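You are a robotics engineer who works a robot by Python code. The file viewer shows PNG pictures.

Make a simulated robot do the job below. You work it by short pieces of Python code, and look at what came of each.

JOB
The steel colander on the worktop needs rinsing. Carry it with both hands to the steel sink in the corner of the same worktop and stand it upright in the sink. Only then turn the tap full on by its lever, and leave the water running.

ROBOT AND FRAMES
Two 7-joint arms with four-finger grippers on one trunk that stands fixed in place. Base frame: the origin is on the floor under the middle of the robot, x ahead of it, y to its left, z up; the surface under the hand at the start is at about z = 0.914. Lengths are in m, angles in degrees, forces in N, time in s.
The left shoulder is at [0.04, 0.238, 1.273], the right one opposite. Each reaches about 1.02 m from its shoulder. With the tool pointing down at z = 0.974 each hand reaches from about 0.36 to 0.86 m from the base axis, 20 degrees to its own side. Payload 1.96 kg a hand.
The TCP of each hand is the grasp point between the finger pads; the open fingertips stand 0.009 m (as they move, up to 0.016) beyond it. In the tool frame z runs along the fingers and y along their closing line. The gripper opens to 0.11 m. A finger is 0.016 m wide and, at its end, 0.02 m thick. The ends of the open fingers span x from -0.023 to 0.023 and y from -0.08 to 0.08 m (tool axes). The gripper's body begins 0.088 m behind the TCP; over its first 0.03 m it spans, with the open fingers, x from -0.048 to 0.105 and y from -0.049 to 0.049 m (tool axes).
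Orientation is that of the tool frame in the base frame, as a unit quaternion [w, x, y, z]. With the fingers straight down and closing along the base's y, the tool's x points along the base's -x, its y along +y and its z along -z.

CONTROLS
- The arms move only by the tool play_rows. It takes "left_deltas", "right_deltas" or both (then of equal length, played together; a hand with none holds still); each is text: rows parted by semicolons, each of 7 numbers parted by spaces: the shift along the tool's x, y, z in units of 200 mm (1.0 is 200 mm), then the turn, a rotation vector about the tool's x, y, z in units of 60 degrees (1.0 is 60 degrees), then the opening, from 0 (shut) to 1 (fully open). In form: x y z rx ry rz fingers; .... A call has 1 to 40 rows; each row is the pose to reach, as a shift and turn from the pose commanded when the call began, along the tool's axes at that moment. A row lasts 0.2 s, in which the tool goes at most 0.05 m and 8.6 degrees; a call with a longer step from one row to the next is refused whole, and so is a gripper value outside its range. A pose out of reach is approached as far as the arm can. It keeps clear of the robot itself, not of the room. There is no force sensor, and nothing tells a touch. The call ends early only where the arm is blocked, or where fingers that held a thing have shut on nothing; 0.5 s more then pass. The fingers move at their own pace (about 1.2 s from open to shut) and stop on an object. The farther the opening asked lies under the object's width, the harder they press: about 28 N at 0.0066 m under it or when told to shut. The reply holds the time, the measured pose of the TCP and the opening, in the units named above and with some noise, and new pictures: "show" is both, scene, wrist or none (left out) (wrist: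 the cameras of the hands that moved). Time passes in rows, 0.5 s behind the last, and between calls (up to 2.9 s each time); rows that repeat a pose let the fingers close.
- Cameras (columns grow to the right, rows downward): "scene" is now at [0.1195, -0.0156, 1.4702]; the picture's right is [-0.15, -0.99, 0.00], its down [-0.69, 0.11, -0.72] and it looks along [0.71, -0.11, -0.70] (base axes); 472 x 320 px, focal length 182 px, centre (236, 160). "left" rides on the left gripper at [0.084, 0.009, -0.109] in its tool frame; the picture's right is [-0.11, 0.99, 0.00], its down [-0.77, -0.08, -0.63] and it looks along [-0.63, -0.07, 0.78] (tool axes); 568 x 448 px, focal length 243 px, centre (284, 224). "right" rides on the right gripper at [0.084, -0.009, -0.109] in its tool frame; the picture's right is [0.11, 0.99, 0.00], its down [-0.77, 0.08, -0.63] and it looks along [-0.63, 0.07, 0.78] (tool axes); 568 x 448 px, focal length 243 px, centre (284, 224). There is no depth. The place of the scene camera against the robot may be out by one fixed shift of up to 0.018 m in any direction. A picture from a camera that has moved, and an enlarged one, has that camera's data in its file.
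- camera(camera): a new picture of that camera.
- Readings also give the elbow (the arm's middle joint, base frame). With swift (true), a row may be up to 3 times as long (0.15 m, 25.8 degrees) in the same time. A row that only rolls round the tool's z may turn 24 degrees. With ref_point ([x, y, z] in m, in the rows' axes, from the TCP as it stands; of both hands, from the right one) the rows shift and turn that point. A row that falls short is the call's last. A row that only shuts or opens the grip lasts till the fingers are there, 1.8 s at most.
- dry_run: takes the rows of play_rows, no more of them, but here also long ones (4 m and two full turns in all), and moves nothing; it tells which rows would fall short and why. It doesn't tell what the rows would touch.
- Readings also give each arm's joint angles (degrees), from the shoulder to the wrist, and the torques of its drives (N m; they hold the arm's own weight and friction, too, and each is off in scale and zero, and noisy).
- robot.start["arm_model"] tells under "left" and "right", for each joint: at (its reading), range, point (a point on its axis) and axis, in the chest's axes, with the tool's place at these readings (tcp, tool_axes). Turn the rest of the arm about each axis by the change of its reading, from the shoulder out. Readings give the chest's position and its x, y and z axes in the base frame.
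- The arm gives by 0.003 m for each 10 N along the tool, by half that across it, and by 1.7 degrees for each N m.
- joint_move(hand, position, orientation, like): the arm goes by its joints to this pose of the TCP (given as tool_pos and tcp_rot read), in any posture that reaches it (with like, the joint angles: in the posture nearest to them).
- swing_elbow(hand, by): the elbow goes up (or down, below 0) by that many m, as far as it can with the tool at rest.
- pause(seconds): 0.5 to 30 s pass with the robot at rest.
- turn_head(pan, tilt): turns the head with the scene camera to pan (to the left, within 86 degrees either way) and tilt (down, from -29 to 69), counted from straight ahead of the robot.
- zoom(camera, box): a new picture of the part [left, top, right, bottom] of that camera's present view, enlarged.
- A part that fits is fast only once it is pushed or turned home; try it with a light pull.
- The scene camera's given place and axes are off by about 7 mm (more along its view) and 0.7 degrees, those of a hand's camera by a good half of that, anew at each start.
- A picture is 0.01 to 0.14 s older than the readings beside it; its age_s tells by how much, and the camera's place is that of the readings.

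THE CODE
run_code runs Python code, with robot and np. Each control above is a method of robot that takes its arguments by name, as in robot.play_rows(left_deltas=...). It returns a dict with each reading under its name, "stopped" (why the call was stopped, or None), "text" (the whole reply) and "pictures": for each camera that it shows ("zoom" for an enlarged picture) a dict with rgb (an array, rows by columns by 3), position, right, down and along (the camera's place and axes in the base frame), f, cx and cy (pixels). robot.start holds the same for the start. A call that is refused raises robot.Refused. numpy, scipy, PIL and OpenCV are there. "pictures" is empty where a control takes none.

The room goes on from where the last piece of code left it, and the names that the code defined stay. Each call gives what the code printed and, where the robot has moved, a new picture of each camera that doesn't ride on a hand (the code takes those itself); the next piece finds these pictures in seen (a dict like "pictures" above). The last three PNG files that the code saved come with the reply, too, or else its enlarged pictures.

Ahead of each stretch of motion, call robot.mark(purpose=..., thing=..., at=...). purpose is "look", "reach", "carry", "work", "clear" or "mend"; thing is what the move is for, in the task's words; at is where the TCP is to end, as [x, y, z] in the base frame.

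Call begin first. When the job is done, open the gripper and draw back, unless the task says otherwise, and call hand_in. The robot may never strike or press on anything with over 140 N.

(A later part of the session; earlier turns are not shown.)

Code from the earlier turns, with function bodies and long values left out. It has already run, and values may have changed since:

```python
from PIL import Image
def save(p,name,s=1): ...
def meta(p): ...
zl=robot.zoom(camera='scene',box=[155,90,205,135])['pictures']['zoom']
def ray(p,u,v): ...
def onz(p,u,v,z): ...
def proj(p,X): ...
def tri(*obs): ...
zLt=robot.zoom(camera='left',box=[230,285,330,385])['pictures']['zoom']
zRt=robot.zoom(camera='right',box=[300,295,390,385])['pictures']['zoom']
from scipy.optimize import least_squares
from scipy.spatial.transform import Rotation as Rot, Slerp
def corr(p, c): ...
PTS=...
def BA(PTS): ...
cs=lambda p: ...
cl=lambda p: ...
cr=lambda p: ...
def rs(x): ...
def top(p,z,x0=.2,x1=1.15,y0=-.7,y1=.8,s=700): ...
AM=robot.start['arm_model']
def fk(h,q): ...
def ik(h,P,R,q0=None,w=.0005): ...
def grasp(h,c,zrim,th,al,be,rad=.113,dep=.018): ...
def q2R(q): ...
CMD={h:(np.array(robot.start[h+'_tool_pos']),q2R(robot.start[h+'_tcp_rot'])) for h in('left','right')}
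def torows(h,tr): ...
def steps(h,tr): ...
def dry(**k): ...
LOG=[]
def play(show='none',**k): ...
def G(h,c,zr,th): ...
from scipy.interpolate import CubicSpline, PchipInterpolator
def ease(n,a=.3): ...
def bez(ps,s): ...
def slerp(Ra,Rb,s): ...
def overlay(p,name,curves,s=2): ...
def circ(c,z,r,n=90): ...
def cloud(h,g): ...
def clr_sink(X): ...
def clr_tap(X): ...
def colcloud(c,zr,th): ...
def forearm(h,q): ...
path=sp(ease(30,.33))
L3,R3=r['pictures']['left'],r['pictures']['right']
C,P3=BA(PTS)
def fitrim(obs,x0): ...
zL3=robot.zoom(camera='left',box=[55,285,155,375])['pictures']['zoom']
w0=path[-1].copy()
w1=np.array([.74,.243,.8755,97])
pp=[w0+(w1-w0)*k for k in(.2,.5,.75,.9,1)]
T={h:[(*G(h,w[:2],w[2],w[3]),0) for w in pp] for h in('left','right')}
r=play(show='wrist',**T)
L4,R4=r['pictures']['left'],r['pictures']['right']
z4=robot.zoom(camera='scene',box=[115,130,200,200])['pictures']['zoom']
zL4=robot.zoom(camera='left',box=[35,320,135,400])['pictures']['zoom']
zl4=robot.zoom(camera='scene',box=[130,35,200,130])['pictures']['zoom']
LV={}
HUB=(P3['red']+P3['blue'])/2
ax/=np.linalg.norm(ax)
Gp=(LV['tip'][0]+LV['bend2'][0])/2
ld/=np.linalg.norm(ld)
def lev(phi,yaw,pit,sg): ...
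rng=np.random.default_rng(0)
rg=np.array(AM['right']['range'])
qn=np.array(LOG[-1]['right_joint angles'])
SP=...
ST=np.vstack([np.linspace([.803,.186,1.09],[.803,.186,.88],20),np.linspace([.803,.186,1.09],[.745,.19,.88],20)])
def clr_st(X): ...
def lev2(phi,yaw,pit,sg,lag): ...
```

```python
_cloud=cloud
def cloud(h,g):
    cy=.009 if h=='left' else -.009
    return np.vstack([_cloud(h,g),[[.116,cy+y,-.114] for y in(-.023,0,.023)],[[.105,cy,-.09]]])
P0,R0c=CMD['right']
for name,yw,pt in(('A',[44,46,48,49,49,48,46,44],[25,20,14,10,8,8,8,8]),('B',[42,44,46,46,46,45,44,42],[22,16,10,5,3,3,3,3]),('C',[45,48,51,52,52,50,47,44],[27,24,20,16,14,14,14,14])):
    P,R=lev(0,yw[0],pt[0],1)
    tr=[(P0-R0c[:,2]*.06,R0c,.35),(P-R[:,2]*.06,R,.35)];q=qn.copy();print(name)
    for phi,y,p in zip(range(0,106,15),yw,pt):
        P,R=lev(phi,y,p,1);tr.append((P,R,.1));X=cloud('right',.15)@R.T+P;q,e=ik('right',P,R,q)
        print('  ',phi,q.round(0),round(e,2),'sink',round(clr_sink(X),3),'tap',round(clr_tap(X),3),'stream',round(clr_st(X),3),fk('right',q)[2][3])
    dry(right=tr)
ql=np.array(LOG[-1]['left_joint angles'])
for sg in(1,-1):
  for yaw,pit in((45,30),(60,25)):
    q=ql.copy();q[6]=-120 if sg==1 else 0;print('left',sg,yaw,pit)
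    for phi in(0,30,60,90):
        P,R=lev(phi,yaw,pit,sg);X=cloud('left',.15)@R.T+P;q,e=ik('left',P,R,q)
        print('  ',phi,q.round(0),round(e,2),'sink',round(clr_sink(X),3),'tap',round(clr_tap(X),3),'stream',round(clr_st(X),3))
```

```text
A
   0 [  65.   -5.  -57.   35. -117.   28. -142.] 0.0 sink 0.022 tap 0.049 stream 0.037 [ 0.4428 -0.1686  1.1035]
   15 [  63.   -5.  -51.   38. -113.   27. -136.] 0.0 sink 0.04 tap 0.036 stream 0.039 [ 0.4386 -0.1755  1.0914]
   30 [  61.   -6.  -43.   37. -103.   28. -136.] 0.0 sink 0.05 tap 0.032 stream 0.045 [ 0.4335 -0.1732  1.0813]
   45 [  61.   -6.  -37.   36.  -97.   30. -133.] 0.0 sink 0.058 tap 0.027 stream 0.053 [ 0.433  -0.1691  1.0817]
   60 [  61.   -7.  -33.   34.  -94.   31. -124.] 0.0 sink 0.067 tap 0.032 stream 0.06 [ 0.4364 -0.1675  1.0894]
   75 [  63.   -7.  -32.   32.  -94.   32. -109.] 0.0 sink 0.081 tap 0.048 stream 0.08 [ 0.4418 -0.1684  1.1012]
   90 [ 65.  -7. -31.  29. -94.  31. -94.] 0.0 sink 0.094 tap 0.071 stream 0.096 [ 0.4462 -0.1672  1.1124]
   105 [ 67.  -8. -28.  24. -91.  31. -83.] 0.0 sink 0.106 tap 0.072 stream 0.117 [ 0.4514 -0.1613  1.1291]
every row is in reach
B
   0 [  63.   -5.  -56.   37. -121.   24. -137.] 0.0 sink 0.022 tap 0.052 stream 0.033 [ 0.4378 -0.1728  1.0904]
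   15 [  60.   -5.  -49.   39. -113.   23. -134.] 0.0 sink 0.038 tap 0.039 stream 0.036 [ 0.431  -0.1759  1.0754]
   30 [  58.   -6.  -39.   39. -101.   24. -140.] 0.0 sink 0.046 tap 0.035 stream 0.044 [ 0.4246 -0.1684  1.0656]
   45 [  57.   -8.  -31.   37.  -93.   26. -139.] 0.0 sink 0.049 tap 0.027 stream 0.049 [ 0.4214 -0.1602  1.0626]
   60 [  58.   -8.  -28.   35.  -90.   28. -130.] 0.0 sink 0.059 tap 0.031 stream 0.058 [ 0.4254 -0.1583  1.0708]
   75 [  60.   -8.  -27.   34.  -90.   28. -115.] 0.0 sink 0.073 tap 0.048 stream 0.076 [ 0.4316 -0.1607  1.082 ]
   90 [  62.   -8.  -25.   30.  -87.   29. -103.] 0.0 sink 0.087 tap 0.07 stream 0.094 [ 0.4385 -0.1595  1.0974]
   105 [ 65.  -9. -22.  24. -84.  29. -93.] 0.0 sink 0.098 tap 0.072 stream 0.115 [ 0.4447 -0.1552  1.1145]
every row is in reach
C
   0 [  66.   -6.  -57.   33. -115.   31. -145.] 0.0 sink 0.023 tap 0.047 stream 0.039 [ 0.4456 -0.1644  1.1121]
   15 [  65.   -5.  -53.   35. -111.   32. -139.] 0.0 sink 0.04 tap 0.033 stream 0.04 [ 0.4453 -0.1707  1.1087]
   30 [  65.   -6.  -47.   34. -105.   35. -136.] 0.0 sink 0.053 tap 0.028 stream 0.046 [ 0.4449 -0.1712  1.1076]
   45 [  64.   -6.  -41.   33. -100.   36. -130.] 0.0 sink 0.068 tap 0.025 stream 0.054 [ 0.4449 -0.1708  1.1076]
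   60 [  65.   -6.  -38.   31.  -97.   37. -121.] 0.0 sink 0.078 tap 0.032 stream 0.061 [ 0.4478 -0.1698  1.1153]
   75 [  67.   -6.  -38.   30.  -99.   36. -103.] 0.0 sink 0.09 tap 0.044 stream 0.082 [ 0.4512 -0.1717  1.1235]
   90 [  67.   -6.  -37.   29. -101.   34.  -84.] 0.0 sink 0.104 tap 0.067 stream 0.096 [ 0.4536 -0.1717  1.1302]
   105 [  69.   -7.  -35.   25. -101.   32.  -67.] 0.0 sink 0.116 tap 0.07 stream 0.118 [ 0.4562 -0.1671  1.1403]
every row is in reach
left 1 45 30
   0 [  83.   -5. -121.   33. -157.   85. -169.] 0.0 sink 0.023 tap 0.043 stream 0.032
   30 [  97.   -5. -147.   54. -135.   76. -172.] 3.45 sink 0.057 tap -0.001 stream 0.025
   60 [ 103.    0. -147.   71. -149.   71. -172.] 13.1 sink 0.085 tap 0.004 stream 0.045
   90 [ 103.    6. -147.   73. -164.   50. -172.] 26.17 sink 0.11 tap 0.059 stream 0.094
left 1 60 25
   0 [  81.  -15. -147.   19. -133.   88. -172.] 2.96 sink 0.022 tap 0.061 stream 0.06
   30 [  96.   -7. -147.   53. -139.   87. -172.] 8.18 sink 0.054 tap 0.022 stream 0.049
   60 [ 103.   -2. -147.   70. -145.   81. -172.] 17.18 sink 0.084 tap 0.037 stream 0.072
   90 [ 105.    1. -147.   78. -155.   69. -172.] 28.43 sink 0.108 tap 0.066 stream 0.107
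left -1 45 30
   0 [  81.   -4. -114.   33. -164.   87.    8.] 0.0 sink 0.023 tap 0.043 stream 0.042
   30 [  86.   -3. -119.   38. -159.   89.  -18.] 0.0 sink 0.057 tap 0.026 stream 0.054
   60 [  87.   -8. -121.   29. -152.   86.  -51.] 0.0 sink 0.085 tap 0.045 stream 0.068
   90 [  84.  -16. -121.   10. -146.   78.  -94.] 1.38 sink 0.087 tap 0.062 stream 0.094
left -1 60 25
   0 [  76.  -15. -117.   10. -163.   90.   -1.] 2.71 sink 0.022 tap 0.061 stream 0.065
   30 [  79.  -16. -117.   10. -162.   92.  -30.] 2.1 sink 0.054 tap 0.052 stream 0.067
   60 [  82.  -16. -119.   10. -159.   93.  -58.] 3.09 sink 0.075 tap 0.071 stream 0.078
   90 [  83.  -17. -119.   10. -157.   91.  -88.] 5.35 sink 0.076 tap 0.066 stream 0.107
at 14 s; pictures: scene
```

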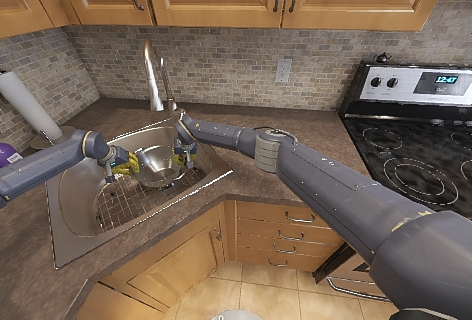

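```python
Gp=LV['tip'][0]*.25+LV['bend2'][0]*.75-[0,0,.0015]
LVp=np.vstack([np.linspace(LV[a][0],LV[b][0],8) for a,b in(('root','bend1'),('bend1','bend2'),('bend2','tip'))])
Pg,Rg=lev(0,44,26,1);n=13;s=ease(n,.3)
def sm(x):x=np.clip(x,0,1);return x*x*(3-2*x)
T={}
P0,Ra=CMD['right'];Pp=Pg-Rg[:,2]*.055
ps=bez([P0,P0-Ra[:,2]*.10,P0-Ra[:,2]*.16,Pp-Rg[:,2]*.06,Pp],s);Rs=slerp(Ra,Rg,sm((s-.1)/.9)*.5+.5*np.clip((s-.15)/.85,0,1))
T['right']=[(P0,Ra,.36)]+[(p,r,.36) for p,r in zip(ps,Rs)]
P0,Ra=CMD['left'];Pl=np.array([.62,.39,1.06]);Rl=grasp('left',[0,0],0,62,0,42)[1]
ps=bez([P0,P0-Ra[:,2]*.14,Pl],s);Rs=slerp(Ra,Rl,sm((s-.15)/.85)*.5+.5*np.clip((s-.2)/.8,0,1))
T['left']=[(P0,Ra,.36)]+[(p,r,.36+.64*sm((k-.25)/.75)) for p,r,k in zip(ps,Rs,s)]
cc_=np.vstack([colcloud([.74,.243],.878,97),circ([.74,.243],.878,.117,200)])
for h in T:
    q=np.array(LOG[-1][h+'_joint angles']);print(h,steps(h,T[h]))
    for P,R,g in T[h]:
        X=cloud(h,g)@R.T+P;q,e=ik(h,P,R,q)
        print('  ',P,q.round(0),round(e,2),'sink',round(clr_sink(X),3),'tap',round(clr_tap(X),3),'col',round(np.linalg.norm(X[:,None]-cc_[None],axis=2).min(),3),'lever',round(np.linalg.norm(X[:,None]-LVp[None],axis=2).min(),3))
r=dry(**T)
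```

```text
right (14, np.float64(0.0252), np.float64(7.02))
   [0.7534 0.1338 0.8575] [  71.   -4.  -85.   46. -130.   68. -151.] 0.0 sink 0.022 tap 0.073 col 0.026 lever 0.112
   [0.752  0.1324 0.8621] [  71.   -4.  -85.   48. -130.   69. -151.] 0.0 sink 0.022 tap 0.071 col 0.027 lever 0.114
   [0.7481 0.1284 0.8753] [  72.   -2.  -86.   51. -130.   70. -149.] 0.0 sink 0.022 tap 0.067 col 0.025 lever 0.119
   [0.7427 0.1223 0.8949] [  73.    0.  -86.   57. -131.   72. -146.] 0.0 sink 0.026 tap 0.065 col 0.021 lever 0.129
   [0.7377 0.115  0.918 ] [  73.    4.  -84.   64. -133.   71. -140.] 0.0 sink 0.028 tap 0.072 col 0.029 lever 0.127
   [0.7358 0.1071 0.9419] [  72.    8.  -81.   71. -135.   69. -134.] 0.0 sink 0.03 tap 0.075 col 0.045 lever 0.122
   [0.7401 0.0991 0.9653] [  71.   11.  -78.   75. -138.   67. -129.] 0.0 sink 0.037 tap 0.081 col 0.065 lever 0.117
   [0.7536 0.092  0.9852] [  69.   13.  -74.   77. -139.   63. -125.] 0.0 sink 0.046 tap 0.073 col 0.082 lever 0.11
   [0.7748 0.0878 0.998 ] [  67.   13.  -70.   76. -140.   58. -122.] 0.0 sink 0.05 tap 0.067 col 0.094 lever 0.1
   [0.7992 0.0873 1.0038] [  65.   12.  -66.   72. -140.   52. -121.] 0.0 sink 0.049 tap 0.063 col 0.099 lever 0.09
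   [0.8237 0.0906 1.004 ] [  63.   10.  -63.   67. -139.   46. -120.] 0.0 sink 0.046 tap 0.056 col 0.1 lever 0.076
   [0.8434 0.0973 1.0002] [  62.    7.  -60.   62. -137.   41. -121.] 0.0 sink 0.04 tap 0.055 col 0.095 lever 0.061
   [0.8548 0.1043 0.9955] [  62.    5.  -59.   58. -136.   38. -122.] 0.0 sink 0.035 tap 0.054 col 0.091 lever 0.049
   [0.8582 0.1073 0.9934] [  62.    5.  -59.   57. -135.   37. -122.] 0.0 sink 0.033 tap 0.053 col 0.089 lever 0.045
left (14, np.float64(0.0229), np.float64(6.22))
   [0.7266 0.3522 0.8575] [  63.   46.  -75.   75. -124.   68. -161.] 0.0 sink 0.108 tap 0.164 col 0.025 lever 0.223
   [0.725  0.3531 0.8617] [  63.   46.  -75.   76. -124.   68. -161.] 0.0 sink 0.11 tap 0.164 col 0.026 lever 0.224
   [0.7206 0.3558 0.8736] [  64.   47.  -75.   78. -124.   69. -161.] 0.0 sink 0.113 tap 0.164 col 0.026 lever 0.226
   [0.7137 0.3596 0.8911] [  65.   49.  -75.   81. -124.   71. -160.] 0.0 sink 0.117 tap 0.164 col 0.021 lever 0.228
   [0.7052 0.364  0.9115] [  66.   51.  -74.   84. -125.   71. -160.] 0.0 sink 0.119 tap 0.165 col 0.023 lever 0.232
   [0.6961 0.3682 0.9321] [  66.   54.  -74.   89. -125.   71. -162.] 0.0 sink 0.113 tap 0.166 col 0.038 lever 0.238
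   [0.6865 0.3723 0.9525] [  67.   57.  -74.   93. -126.   69. -164.] 0.0 sink 0.107 tap 0.172 col 0.057 lever 0.246
   [0.6763 0.3761 0.9727] [  67.   60.  -73.   97. -126.   67. -167.] 0.0 sink 0.103 tap 0.177 col 0.077 lever 0.257
   [0.6654 0.3798 0.9925] [  67.   63.  -73.  101. -125.   65. -171.] 0.0 sink 0.103 tap 0.176 col 0.096 lever 0.271
   [0.6538 0.3831 1.012 ] [  74.   66.  -80.  104. -122.   59. -172.] 0.0 sink 0.107 tap 0.181 col 0.116 lever 0.286
   [0.6416 0.386  1.0307] [  85.   69.  -94.  107. -118.   51. -172.] 0.0 sink 0.116 tap 0.19 col 0.135 lever 0.302
   [0.6306 0.3882 1.0463] [  96.   71. -107.  110. -116.   46. -172.] 0.0 sink 0.126 tap 0.198 col 0.151 lever 0.318
   [0.6228 0.3896 1.0565] [ 104.   71. -115.  111. -114.   43. -172.] 0.0 sink 0.134 tap 0.205 col 0.163 lever 0.328
   [0.62 0.39 1.06] [ 106.   71. -118.  112. -113.   42. -172.] 0.0 sink 0.137 tap 0.207 col 0.167 lever 0.332
every row is in reach
at 14 s; pictures: scene
```

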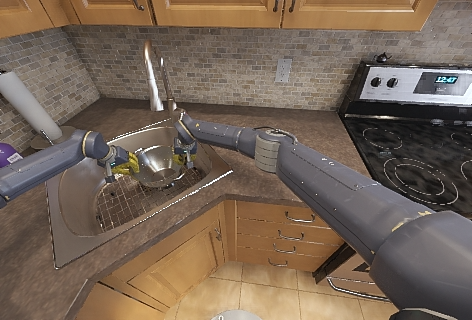

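```python
P0,Ra=CMD['left'];Pl=np.array([.62,.38,1.05]);Rl=grasp('left',[0,0],0,85,22,40)[1]
ps=bez([P0,P0-Ra[:,2]*.14,Pl],s);Rs=slerp(Ra,Rl,sm((s-.15)/.85)*.5+.5*np.clip((s-.2)/.8,0,1))
T['left']=[(P0,Ra,.36)]+[(p,r,.36+.64*sm((k-.25)/.75)) for p,r,k in zip(ps,Rs,s)]
q,e=ik('left',Pl,Rl,LOG[-1]['left_joint angles']);print(q.round(0),e)
pc={'position':Pl+Rl@[.084,.009,-.109],'right':Rl@[-.11,.99,0],'down':Rl@[-.77,-.08,-.63],'along':Rl@[-.63,-.07,.78],'f':243,'cx':284,'cy':224}
uv=proj(pc,np.array([HUB,Gp,HUB+[0,0,.08]]));print(uv)
assert q[6]>-168 and uv[:,0].min()>215 and uv[:,0].max()<345 and uv[:,1].max()<365
robot.mark(purpose='clear',thing='steel colander',at=CMD['right'][0].round(3).tolist())
r=play(**{h:T[h][:1] for h in T})
assert r['left_width']>.033 and r['right_width']>.033
robot.mark(purpose='reach',thing="tap's lever",at=Pg.round(3).tolist())
r=play(show='wrist',**{h:T[h][1:] for h in T})
L5,R5=r['pictures']['left'],r['pictures']['right']
for h,p,n in(('left',cl(L5),'L5.png'),('right',cr(R5),'R5.png')):
    overlay(p,n,[(LVp[::3],(255,0,0)),(HUB,(0,255,0)),(SP,(0,255,255))])
z5=robot.zoom(camera='scene',box=[110,70,240,200])['pictures']['zoom'];save(z5,'z.png',2)
```

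```text
[  62.   72.  -65.  113. -123.   56. -149.] 4.001393637420755e-05
[[200.1804 191.5699]
 [205.2121 178.9259]
 [186.7701 225.898 ]]
Traceback (most recent call last):
  File "code21", line 7, in <module>
    assert q[6]>-168 and uv[:,0].min()>215 and uv[:,0].max()<345 and uv[:,1].max()<365
           ^^^^^^^^^^^^^^^^^^^^^^^^^^^^^^^^^^^^^^^^^^^^^^^^^^^^^^^^^^^^^^^^^^^^^^^^^^^
AssertionError
at 14 s; pictures: none, as the robot has not moved
```

```python
Rl=grasp('left',[0,0],0,80,26,32)[1]
Rs=slerp(Ra,Rl,sm((s-.15)/.85)*.5+.5*np.clip((s-.2)/.8,0,1))
T['left']=[(P0,Ra,.36)]+[(p,r,.36+.64*sm((k-.25)/.75)) for p,r,k in zip(ps,Rs,s)]
q,e=ik('left',Pl,Rl,LOG[-1]['left_joint angles']);print(q.round(0),e)
pc={'position':Pl+Rl@[.084,.009,-.109],'right':Rl@[-.11,.99,0],'down':Rl@[-.77,-.08,-.63],'along':Rl@[-.63,-.07,.78],'f':243,'cx':284,'cy':224}
uv=proj(pc,np.array([HUB,Gp,HUB+[0,0,.08]]));print(uv)
assert q[6]>-169 and uv[:,0].min()>205 and uv[:,0].max()<345 and uv[:,1].max()<365
robot.mark(purpose='clear',thing='steel colander',at=CMD['right'][0].round(3).tolist())
r=play(**{h:T[h][:1] for h in T})
assert r['left_width']>.033 and r['right_width']>.033
robot.mark(purpose='reach',thing="tap's lever",at=Pg.round(3).tolist())
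r=play(show='wrist',**{h:T[h][1:] for h in T})
L5,R5=r['pictures']['left'],r['pictures']['right']
for h,p,n in(('left',cl(L5),'L5.png'),('right',cr(R5),'R5.png')):
    overlay(p,n,[(LVp[::3],(255,0,0)),(HUB,(0,255,0)),(SP,(0,255,255))])
z5=robot.zoom(camera='scene',box=[110,70,240,200])['pictures']['zoom'];save(z5,'z.png',2)
```

```text
[  64.   70.  -64.  105. -106.   64. -170.] 2.769286410757116e-05
[[224.1066 217.6073]
 [229.1955 204.7335]
 [207.8449 249.4697]]
Traceback (most recent call last):
  File "code22", line 7, in <module>
    assert q[6]>-169 and uv[:,0].min()>205 and uv[:,0].max()<345 and uv[:,1].max()<365
           ^^^^^^^^^^^^^^^^^^^^^^^^^^^^^^^^^^^^^^^^^^^^^^^^^^^^^^^^^^^^^^^^^^^^^^^^^^^
AssertionError
at 14 s; pictures: none, as the robot has not moved
```

```python
Rl=grasp('left',[0,0],0,83,26,35)[1]
Rs=slerp(Ra,Rl,sm((s-.15)/.85)*.5+.5*np.clip((s-.2)/.8,0,1))
T['left']=[(P0,Ra,.36)]+[(p,r,.36+.64*sm((k-.25)/.75)) for p,r,k in zip(ps,Rs,s)]
q,e=ik('left',Pl,Rl,LOG[-1]['left_joint angles']);print(q.round(0),e)
assert q[6]>-169
robot.mark(purpose='clear',thing='steel colander',at=CMD['right'][0].round(3).tolist())
r=play(**{h:T[h][:1] for h in T})
assert r['left_width']>.033 and r['right_width']>.033
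robot.mark(purpose='reach',thing="tap's lever",at=Pg.round(3).tolist())
r=play(show='wrist',**{h:T[h][1:] for h in T})
L5,R5=r['pictures']['left'],r['pictures']['right']
for h,p,n in(('left',cl(L5),'L5.png'),('right',cr(R5),'R5.png')):
    overlay(p,n,[(LVp[::3],(255,0,0)),(HUB,(0,255,0)),(SP,(0,255,255))])
z5=robot.zoom(camera='scene',box=[110,70,240,200])['pictures']['zoom'];save(z5,'z.png',2)
```

```text
[  63.   71.  -64.  108. -110.   59. -161.] 2.9776398661114284e-05
time: 15.1
left_tool_pos: [0.7263, 0.3532, 0.8587]
left_tcp_rot: [0.162, -0.08, 0.976, -0.119]
left_width: 0.0413
left_joint angles: [63.0, 46.0, -74.7, 75.9, -124.3, 68.3, -161.0]
left_joint torques: [20.88, 5.61, 8.35, 4.68, -0.04, -0.19, 0.08]
left_elbow: [0.34, 0.5359, 1.1289]
right_tool_pos: [0.7523, 0.1342, 0.8585]
right_tcp_rot: [0.148, -0.038, 0.979, 0.136]
right_width: 0.041
right_joint angles: [70.7, -3.8, -85.6, 47.4, -130.1, 68.3, -150.2]
right_joint torques: [47.16, -2.83, 3.89, 1.13, 0.19, -0.25, 0.49]
right_elbow: [0.455, -0.1748, 1.1298]
left joints allow a turn about the tool's z of: [10.0, -360.0]
right joints allow a turn about the tool's z of: [340.0, -20.0]
chest position: [-0.001, -0.0002, 1.2737]
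chest axes: [[1.0, 0.0, 0.0], [0.0, 1.0, 0.0], [0.0, 0.0, 1.0]]
head pan, tilt: [-8.9, 44.3]
right err mm [-1.1  0.4  1. ] deg [-0.22 -0.1  -0.21]
left err mm [-0.3  1.   1.2] deg [ 0.02  0.07 -0.02]
time: 18.2
left_tool_pos: [0.621, 0.3811, 1.0501]
left_tcp_rot: [0.278, -0.011, 0.932, -0.232]
left_width: 0.1086
left_joint angles: [62.2, 70.7, -63.0, 107.8, -110.4, 59.5, -161.2]
left_joint torques: [14.53, 8.08, 10.26, 2.65, 0.14, -0.52, -0.05]
left_elbow: [0.198, 0.6422, 1.2084]
right_tool_pos: [0.8568, 0.1068, 0.9933]
right_tcp_rot: [0.286, 0.193, 0.826, 0.446]
right_width: 0.041
right_joint angles: [62.0, 5.0, -59.2, 57.4, -135.2, 36.8, -122.1]
right_joint torques: [47.2, -0.94, 4.01, 3.99, 0.36, -0.65, 0.5]
right_elbow: [0.4387, -0.2496, 1.0813]
left joints allow a turn about the tool's z of: [10.0, -360.0]
right joints allow a turn about the tool's z of: [330.0, -150.0]
chest position: [-0.0011, -0.0001, 1.2737]
chest axes: [[1.0, 0.0, 0.0], [0.0, 1.0, -0.0001], [0.0, 0.0001, 1.0]]
head pan, tilt: [-8.9, 44.3]
right err mm [-1.4 -0.5 -0.1] deg [-0.01  0.02  0.17]
left err mm [1.  1.1 0.1] deg [ 0.    0.16 -0.01]
at 18 s; pictures: scene, L5.png, R5.png, z.png
```

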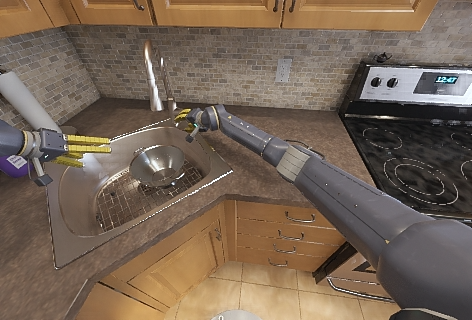

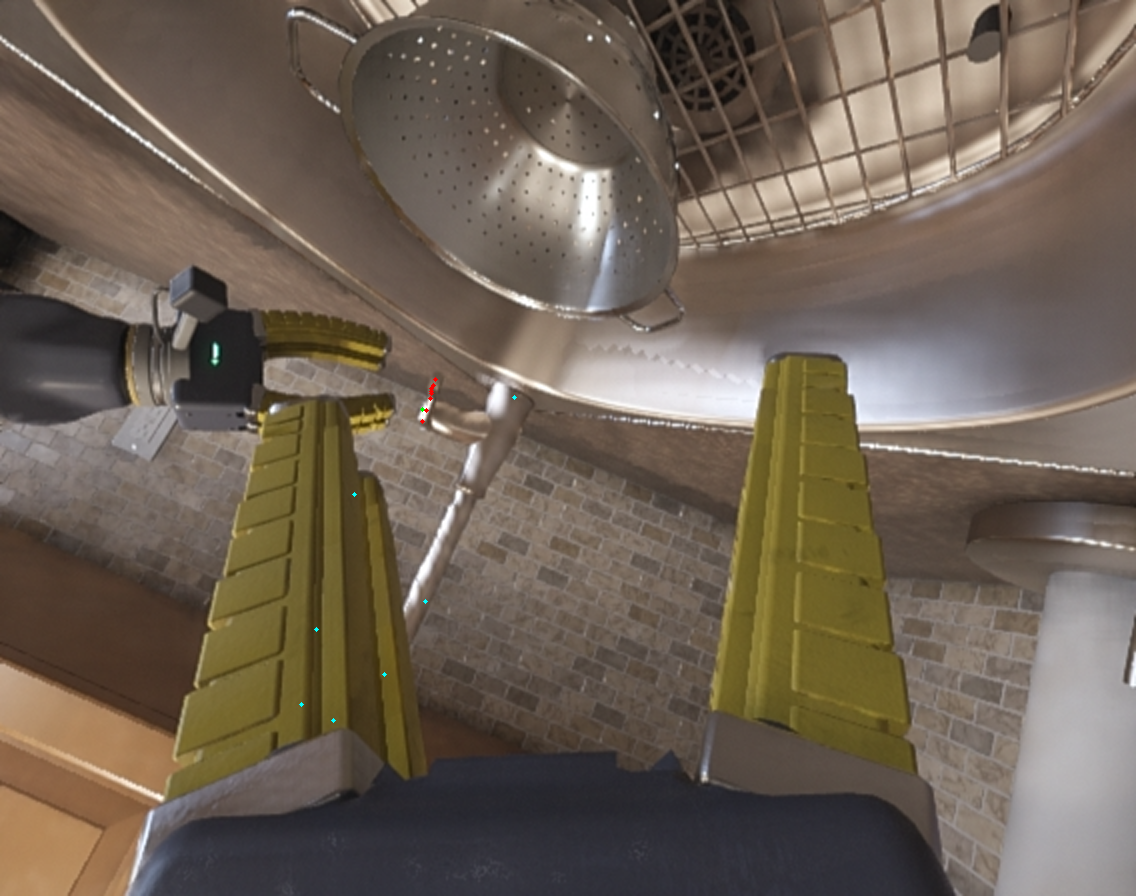

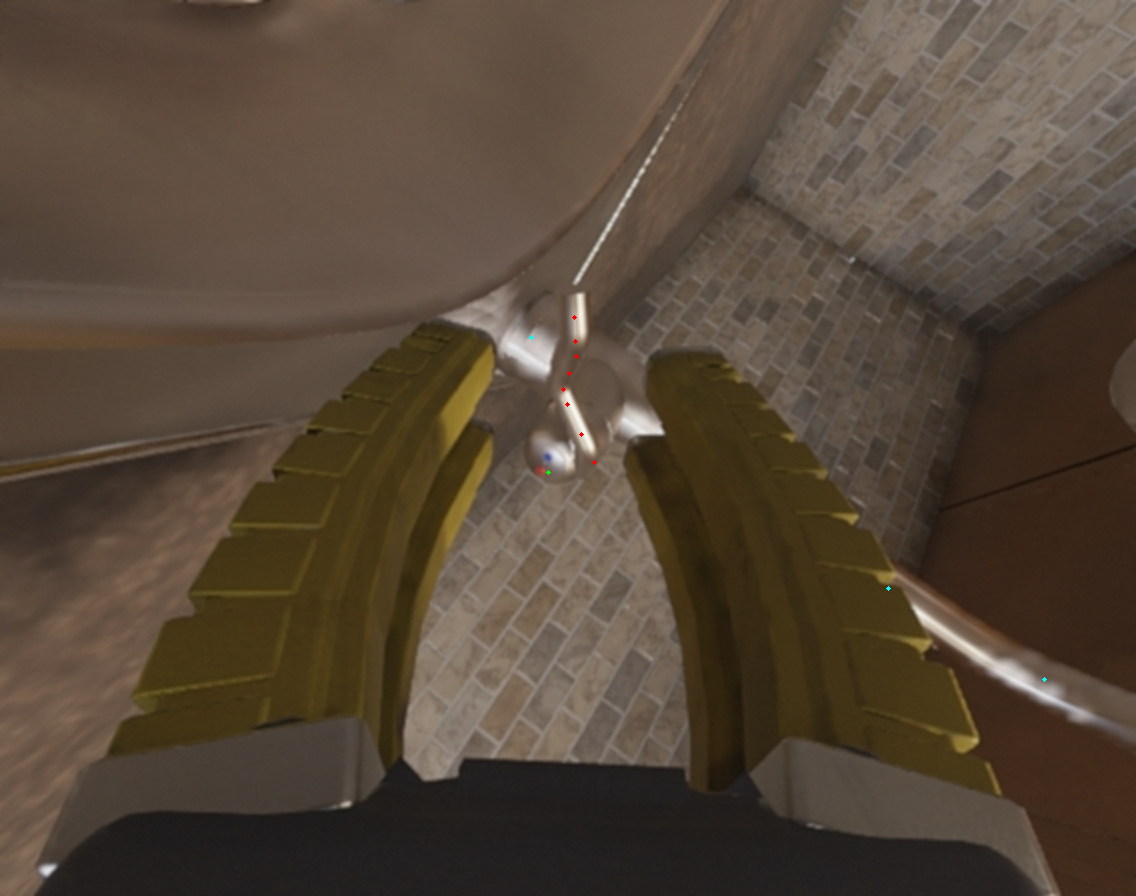

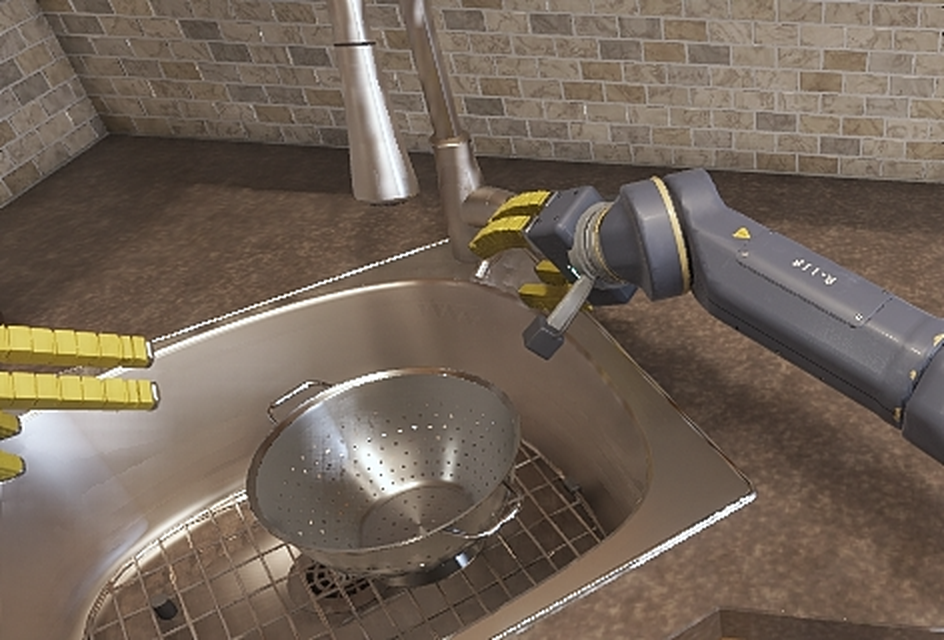

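```python
zR5=robot.zoom(camera='right',box=[225,135,345,250])['pictures']['zoom'];save(zR5,'zR5.png',2)
zL5=robot.zoom(camera='left',box=[185,175,280,255])['pictures']['zoom'];save(zL5,'zL5.png',2)
s5=[(247,490),(256,448),(290,408),(340,379),(410,368),(470,377),(510,403),(521,440),(508,480),(470,517),(420,541),(360,552),(300,545),(260,522)]
l5=[(339,85),(350,50),(380,23),(420,15),(480,26),(540,56),(600,103),(650,165),(677,230),(670,280),(630,311),(570,318),(500,296),(430,252),(375,190),(348,135)]
fitrim([(cl(L5),l5,2),(cs(z5),s5,2)],[.74,.243,.878,.001,.001])
```

```text
[0.7424 0.2399 0.878 ] [ 0.9498 -0.8969] 1.708223161540732
at 18 s; pictures: zR5.png, zL5.png
```

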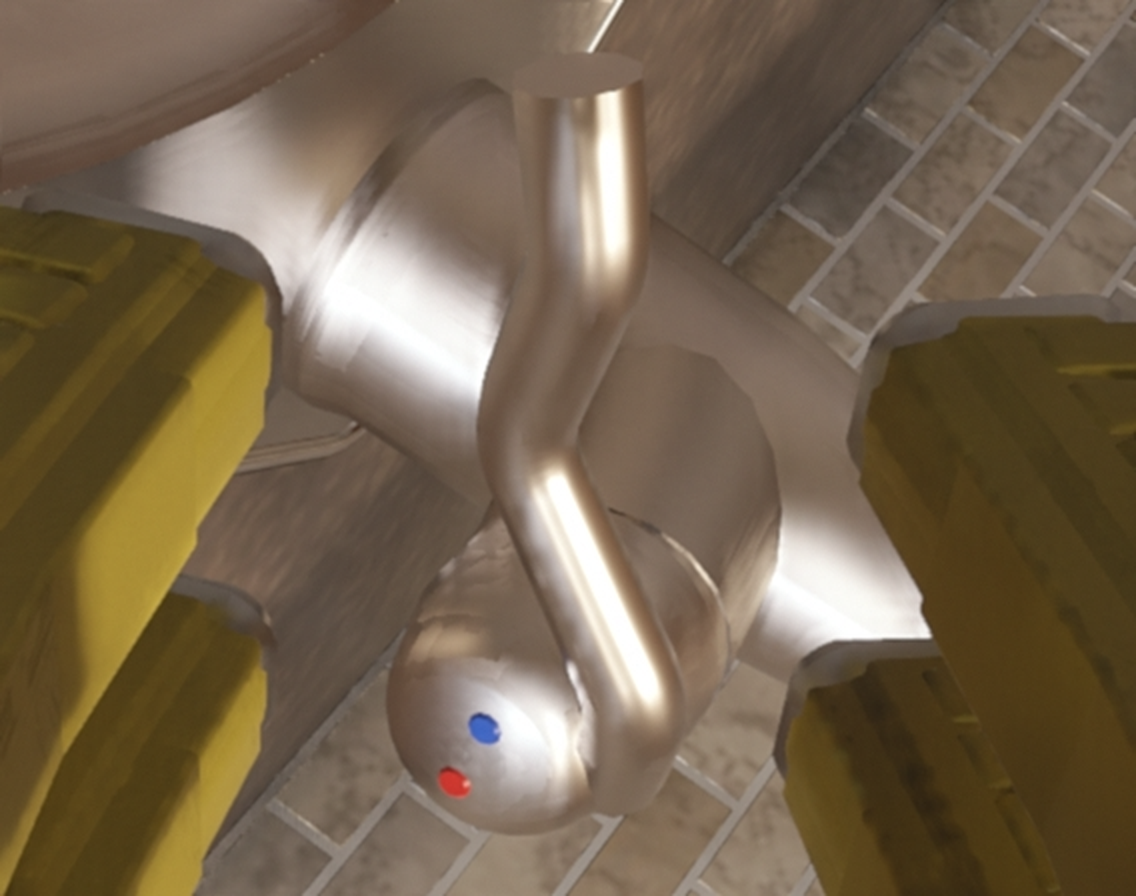

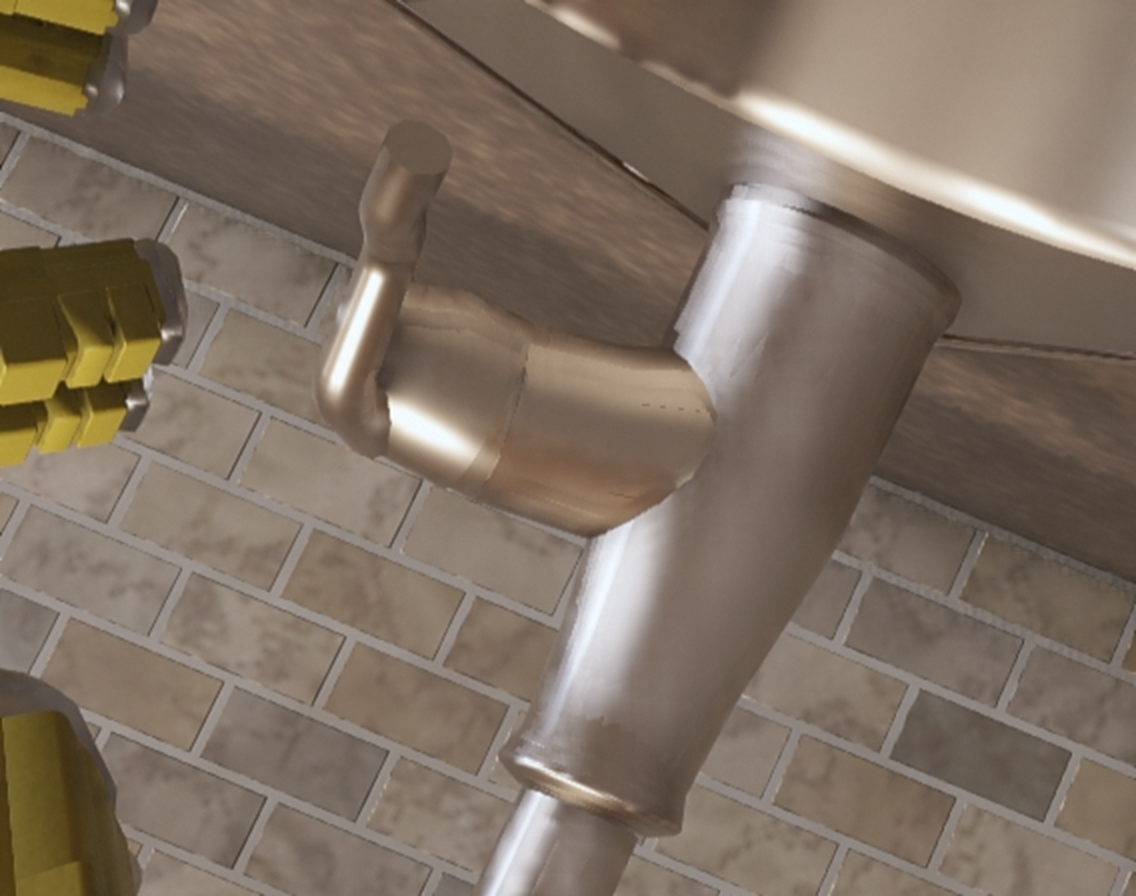

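```python
PTS['red'][0].append(('r',zR5,454,782));PTS['blue'][0].append(('r',zR5,485,728))
PTS['tip']=([('s',zl,420,518),('l',zLt,467,195),('r',zRt,718,245),('l',zL3,377,260),('l',zL4,352,301),('r',zR5,578,75),('l',zL5,417,148)],None)
C,P3=BA(PTS)
for k in C: print(k,C[k][:3],np.degrees(C[k][3:]))
for k in('red','blue','tip'): print(k,P3[k])
for nm,a,b,c,d,e in [('root',(505,325),(372,425),(552,485),(635,715),(345,395)),('bend1',(482,430),(408,298),(603,345),(530,440),(390,250)),('bend2',(446,465),(438,255),(660,310),(585,275),(393,205))]:
    LV[nm]=tri((cs(zl),a[0]/2,a[1]/2),(cl(zLt),b[0]/2,b[1]/2),(cr(zRt),c[0]/2,c[1]/2),(cr(zR5),d[0]/2,d[1]/2),(cl(zL5),e[0]/2,e[1]/2));print(nm,LV[nm])
LV['tip']=(P3['tip'],0)
seam=[(cs(zl),[(472,262),(452,283),(443,310),(445,338),(457,360)]),(cl(zLt),[(452,362),(459,395),(455,440),(432,480)]),(cr(zRt),[(595,450),(605,490),(595,535),(560,570),(515,566)]),(cr(zR5),[(610,510),(660,533),(705,575),(729,640)]),(cl(zL5),[(531,330),(521,385),(501,450),(476,500)])]
def hubcirc(x,n=720):
    a=np.array([np.cos(x[3])*np.cos(x[4]),np.sin(x[3])*np.cos(x[4]),np.sin(x[4])]);b=np.cross(a,[0,0,1]);b/=np.linalg.norm(b);c=np.cross(a,b);t=np.linspace(0,2*np.pi,n,endpoint=False)
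    return x[:3]+x[5]*(np.outer(np.cos(t),b)+np.outer(np.sin(t),c)),a
def f(x):
    X,a=hubcirc(x);r=[]
    for p,pts in seam:
        uv=proj(p,X);sc=((x[:3]-p['position'])@p['along'])/p['f']*1000
        for u,v in pts:
            dd=uv-[u/2,v/2];i=np.argmin((dd**2).sum(1));t=uv[(i+1)%720]-uv[i-1];t/=np.linalg.norm(t);r.append((dd[i][0]*t[1]-dd[i][1]*t[0])*sc)
    return r
s_=least_squares(f,[.973,.128,.985,np.radians(-133),0.01,.02],loss='soft_l1');print(s_.x[:3],np.degrees(s_.x[3:5]),s_.x[5],np.abs(s_.fun).max())
cap=(P3['red']+P3['blue'])/2;d=cap-s_.x[:3];print(cap,d,np.degrees(np.arctan2(d[1],d[0])))
d=P3['blue']-P3['red'];print(np.degrees(np.arctan2(d[1],d[0])))
```

```text
cost 23.119302093054724 103 54
s [0.0011 0.0143 0.0044] [-0.0641  0.0193 -0.0283]
l [ 0.0034 -0.0036 -0.0056] [-0.3797  0.2925  0.1928]
r [-0.0003  0.0041  0.0042] [ 0.1153 -0.0645  0.0012]
red [0.9588 0.1022 0.9826]
blue [0.9514 0.1089 0.9826]
tip [0.8825 0.1522 0.9627]
root (array([0.9449, 0.1204, 0.9975]), [0.0001, 0.0028, 0.0019, 0.0013, 0.0009])
bend1 (array([0.9193, 0.1319, 0.9726]), [0.0002, 0.0017, 0.0011, 0.0007, 0.0002])
bend2 (array([0.9004, 0.1423, 0.9707]), [0.0012, 0.001, 0.0012, 0.0016, 0.0018])
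[0.9788 0.1334 0.9821] [-123.7845    7.2301] 0.019578456943826598 0.7334143455323052
[0.9551 0.1055 0.9826] [-0.0237 -0.0278  0.0005] -130.4646215815456
137.67873785434386
at 18 s; pictures: none, as the robot has not moved
```

```python
HUB=cap.copy();ax=np.array([np.cos(np.radians(-131)),np.sin(np.radians(-131)),0])
Gp=LV['tip'][0]*.12+LV['bend2'][0]*.88-[0,0,.001];ld=LV['tip'][0]-LV['bend1'][0];ld/=np.linalg.norm(ld)
LVp=np.vstack([np.linspace(LV[a][0],LV[b][0],8) for a,b in(('root','bend1'),('bend1','bend2'),('bend2','tip'))])
yw=PchipInterpolator(range(0,106,15),[44,46,48,49,49,48,46,44]);pt=PchipInterpolator(range(0,106,15),[26,21,15,11,9,9,9,9])
def LP(phi):
    P,R=lev(phi,float(yw(phi)),float(pt(phi)),1);return P+R[:,2]*.002,R
P,R=LP(0);P0,Ra=CMD['right'];s=ease(5,.4)
tr=[(P0+(P-P0)*k,r_,.36-.06*k) for k,r_ in zip(s,slerp(Ra,R,s))]+[(P,R,.11)]
print(clr_sink(cloud('right',.33)@R.T+P))
r=play(show='wrist',right=tr)
R6=r['pictures']['right'];save(R6,'R6.png',1.5)
zL6=robot.zoom(camera='left',box=[175,170,280,260])['pictures']['zoom'];save(zL6,'zL6.png',1.5)
```

```text
0.01214003446597589
time: 20.5
left_tool_pos: [0.621, 0.381, 1.0501]
left_tcp_rot: [0.277, -0.01, 0.932, -0.232]
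left_width: 0.1086
left_joint angles: [62.2, 70.7, -63.0, 107.8, -110.3, 59.6, -161.3]
left_joint torques: [14.43, 8.57, 9.91, 3.27, 0.09, -0.56, 0.08]
left_elbow: [0.198, 0.6422, 1.2084]
right_tool_pos: [0.8991, 0.1444, 0.9665]
right_tcp_rot: [0.287, 0.195, 0.826, 0.444]
right_width: 0.0135
right_joint angles: [66.7, -8.3, -55.3, 27.6, -111.0, 28.8, -150.4]
right_joint torques: [49.43, -2.7, 1.33, 4.3, 0.84, -0.55, 0.42]
right_elbow: [0.4451, -0.1474, 1.1182]
right joints allow a turn about the tool's z of: [340.0, -20.0]
chest position: [-0.001, -0.0002, 1.2737]
chest axes: [[1.0, 0.0, 0.0], [0.0, 1.0, 0.0], [0.0, 0.0, 1.0]]
head pan, tilt: [-8.9, 44.3]
right err mm [-0.4 -0.3 -1.4] deg [-0.11  0.12 -0.16]
at 21 s; pictures: scene, R6.png, zL6.png
```

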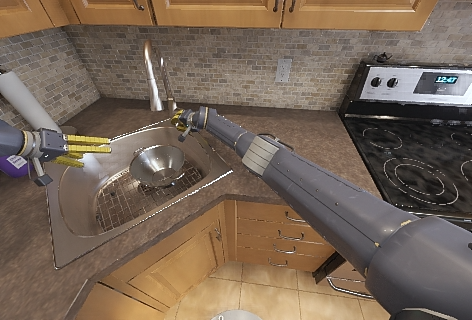

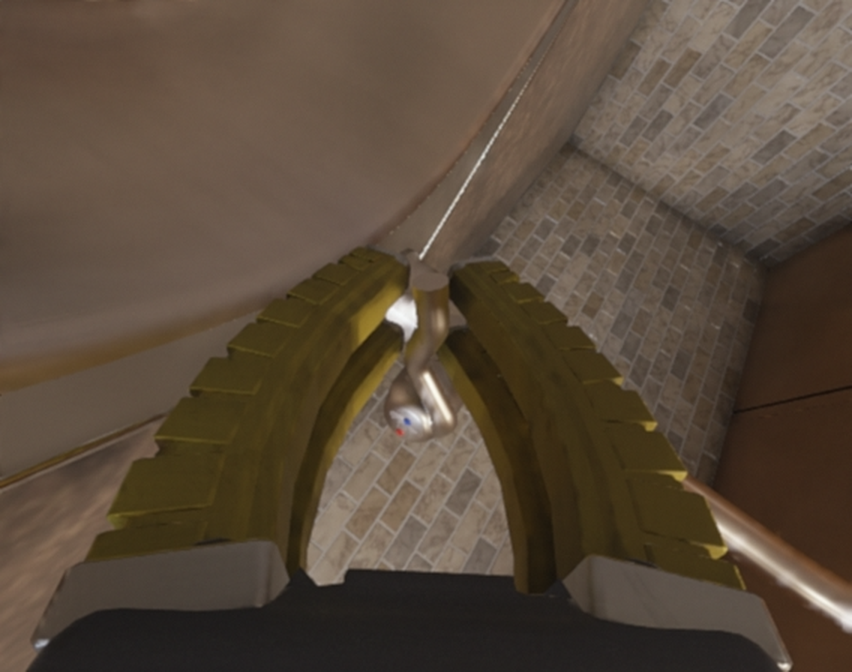

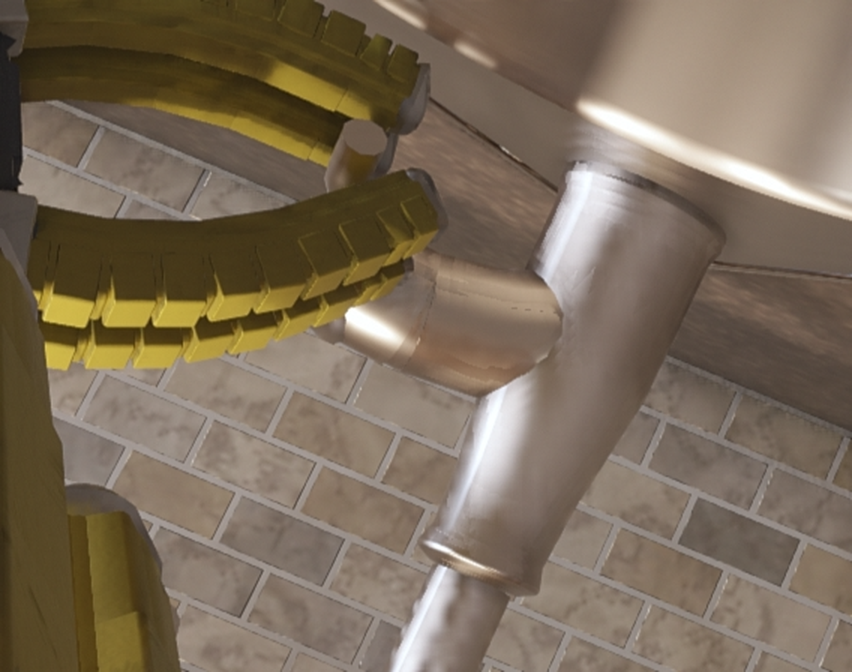

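```python
def levpts(phi):
    Q=Rot.from_rotvec(-ax*np.radians(phi)).as_matrix();return (np.array([LV['tip'][0],LV['bend2'][0],LV['bend1'][0],LV['root'][0],P3['red'],P3['blue']])-HUB)@Q.T+HUB
def look(phi,box=[165,165,285,270]):
    global zR,zL,zS
    zR=robot.zoom(camera='right',box=[205,155,365,315])['pictures']['zoom'];overlay(cr(zR),'zR.png',[(levpts(phi),(0,255,0)),(levpts(0)[:1],(255,0,255))],1.5)
    zL=robot.zoom(camera='left',box=box)['pictures']['zoom'];overlay(cl(zL),'zL.png',[(levpts(phi),(0,255,0)),(levpts(0)[:1],(255,0,255))],1.5)
    zS=robot.zoom(camera='scene',box=[110,70,240,200])['pictures']['zoom'];save(zS,'z.png',2)
robot.mark(purpose='work',thing="tap's lever",at=LP(8)[0].round(3).tolist())
r=play(right=[(*LP(p),.11) for p in(2.5,5.5,8)]);look(8)
```

```text
time: 21.8
left_tool_pos: [0.6212, 0.381, 1.05]
left_tcp_rot: [0.277, -0.01, 0.932, -0.232]
left_width: 0.1086
left_joint angles: [62.2, 70.7, -63.0, 107.8, -110.3, 59.6, -161.3]
left_joint torques: [14.26, 8.66, 10.25, 3.56, 0.01, -0.62, 0.07]
left_elbow: [0.198, 0.6422, 1.2084]
right_tool_pos: [0.8982, 0.1451, 0.9749]
right_tcp_rot: [0.257, 0.241, 0.801, 0.483]
right_width: 0.0152
right_joint angles: [65.5, -7.3, -53.0, 30.0, -109.2, 28.5, -146.0]
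right_joint torques: [59.62, -6.02, 2.73, 7.45, 1.23, -1.67, 0.42]
right_elbow: [0.4445, -0.1565, 1.1109]
right joints allow a turn about the tool's z of: [320.0, -30.0]
chest position: [-0.0007, -0.0002, 1.2737]
chest axes: [[1.0, -0.0001, -0.0003], [0.0001, 1.0, 0.0], [0.0003, 0.0, 1.0]]
head pan, tilt: [-8.9, 44.3]
right err mm [-0.4 -0.5 -2.6] deg [-0.01  0.24  0.1 ]
at 23 s; pictures: scene, zR.png, zL.png, z.png
```

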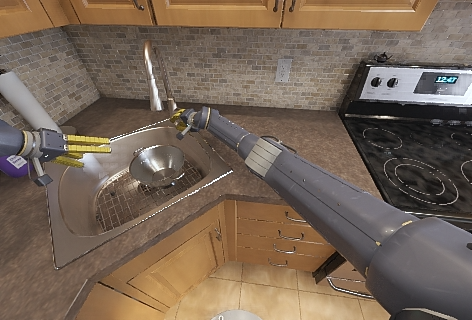

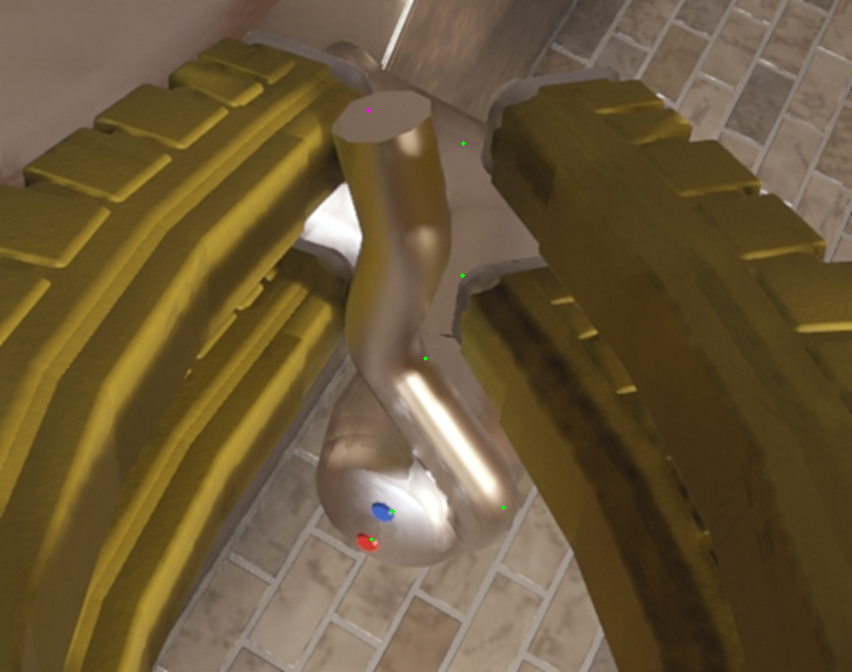

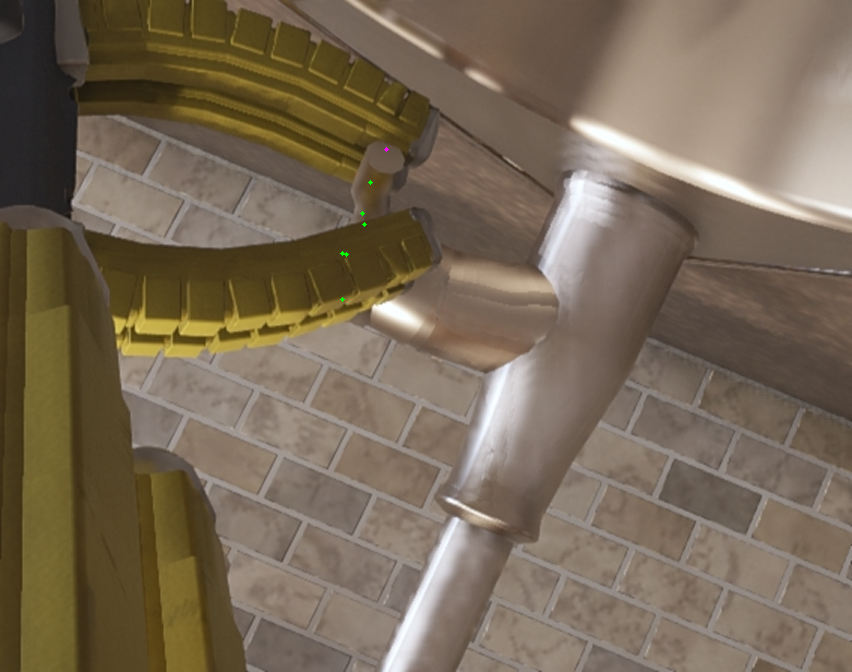

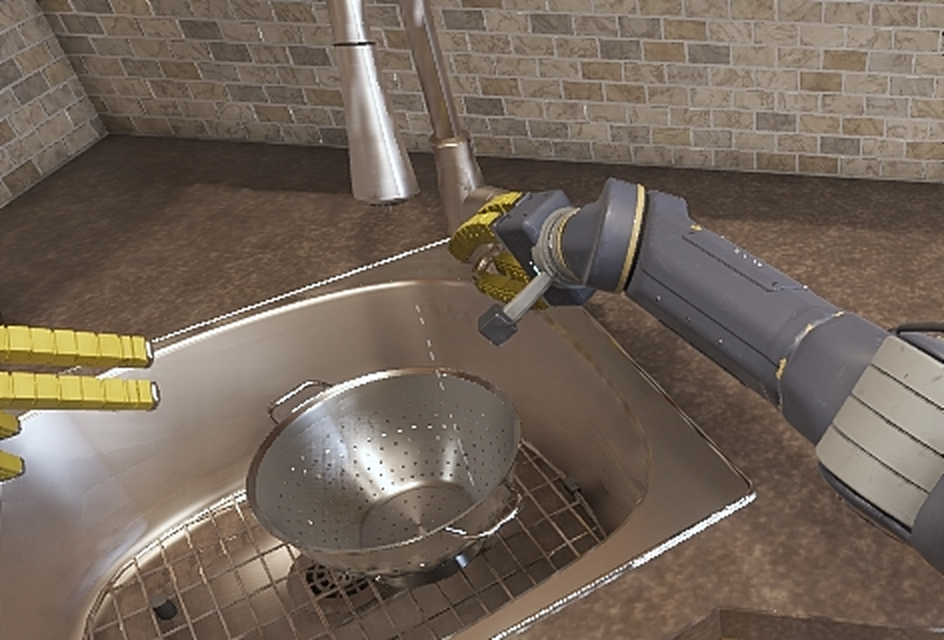

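```python
bx=np.cross(ax,[0,0,1]);print(bx)
def rel(X):d=np.asarray(X)-HUB;return np.array([d@ax,d@bx,d[2]])
t0=tri((cr(zR5),578/2,75/2),(cl(zL5),417/2,148/2));t1=tri((cr(R6),430/1.5,281/1.5),(cl(zL6),364/1.5,138/1.5));t2=tri((cr(zR),382/1.5,116/1.5),(cl(zL),385/1.5,158/1.5))
for t in(t0,t1,t2):print(t,rel(t[0]))
for p,u,v in((zL5,417/2,148/2),(zL6,364/1.5,138/1.5),(zL,385/1.5,158/1.5)):
    o,d=ray(cl(p),u,v);X=o+d*((LV['tip'][0]-o)@bx)/(d@bx);print(rel(X))
z_=robot.zoom(camera='left',box=[185,175,280,255])['pictures']['zoom'];save(z_,'zL7.png',2)
```

```text
[-0.7547  0.6561  0.    ]
(array([0.8828, 0.1524, 0.9627]), [0.0, 0.0]) [ 0.0121  0.0853 -0.0199]
(array([0.8835, 0.1521, 0.9628]), [0.0001, 0.0001]) [ 0.0118  0.0846 -0.0198]
(array([0.8833, 0.1525, 0.9648]), [0.0005, 0.0005]) [ 0.0117  0.085  -0.0178]
[ 0.0121  0.0854 -0.0199]
[ 0.0119  0.0854 -0.0197]
[ 0.0117  0.0854 -0.0172]
at 26 s; pictures: zL7.png
```

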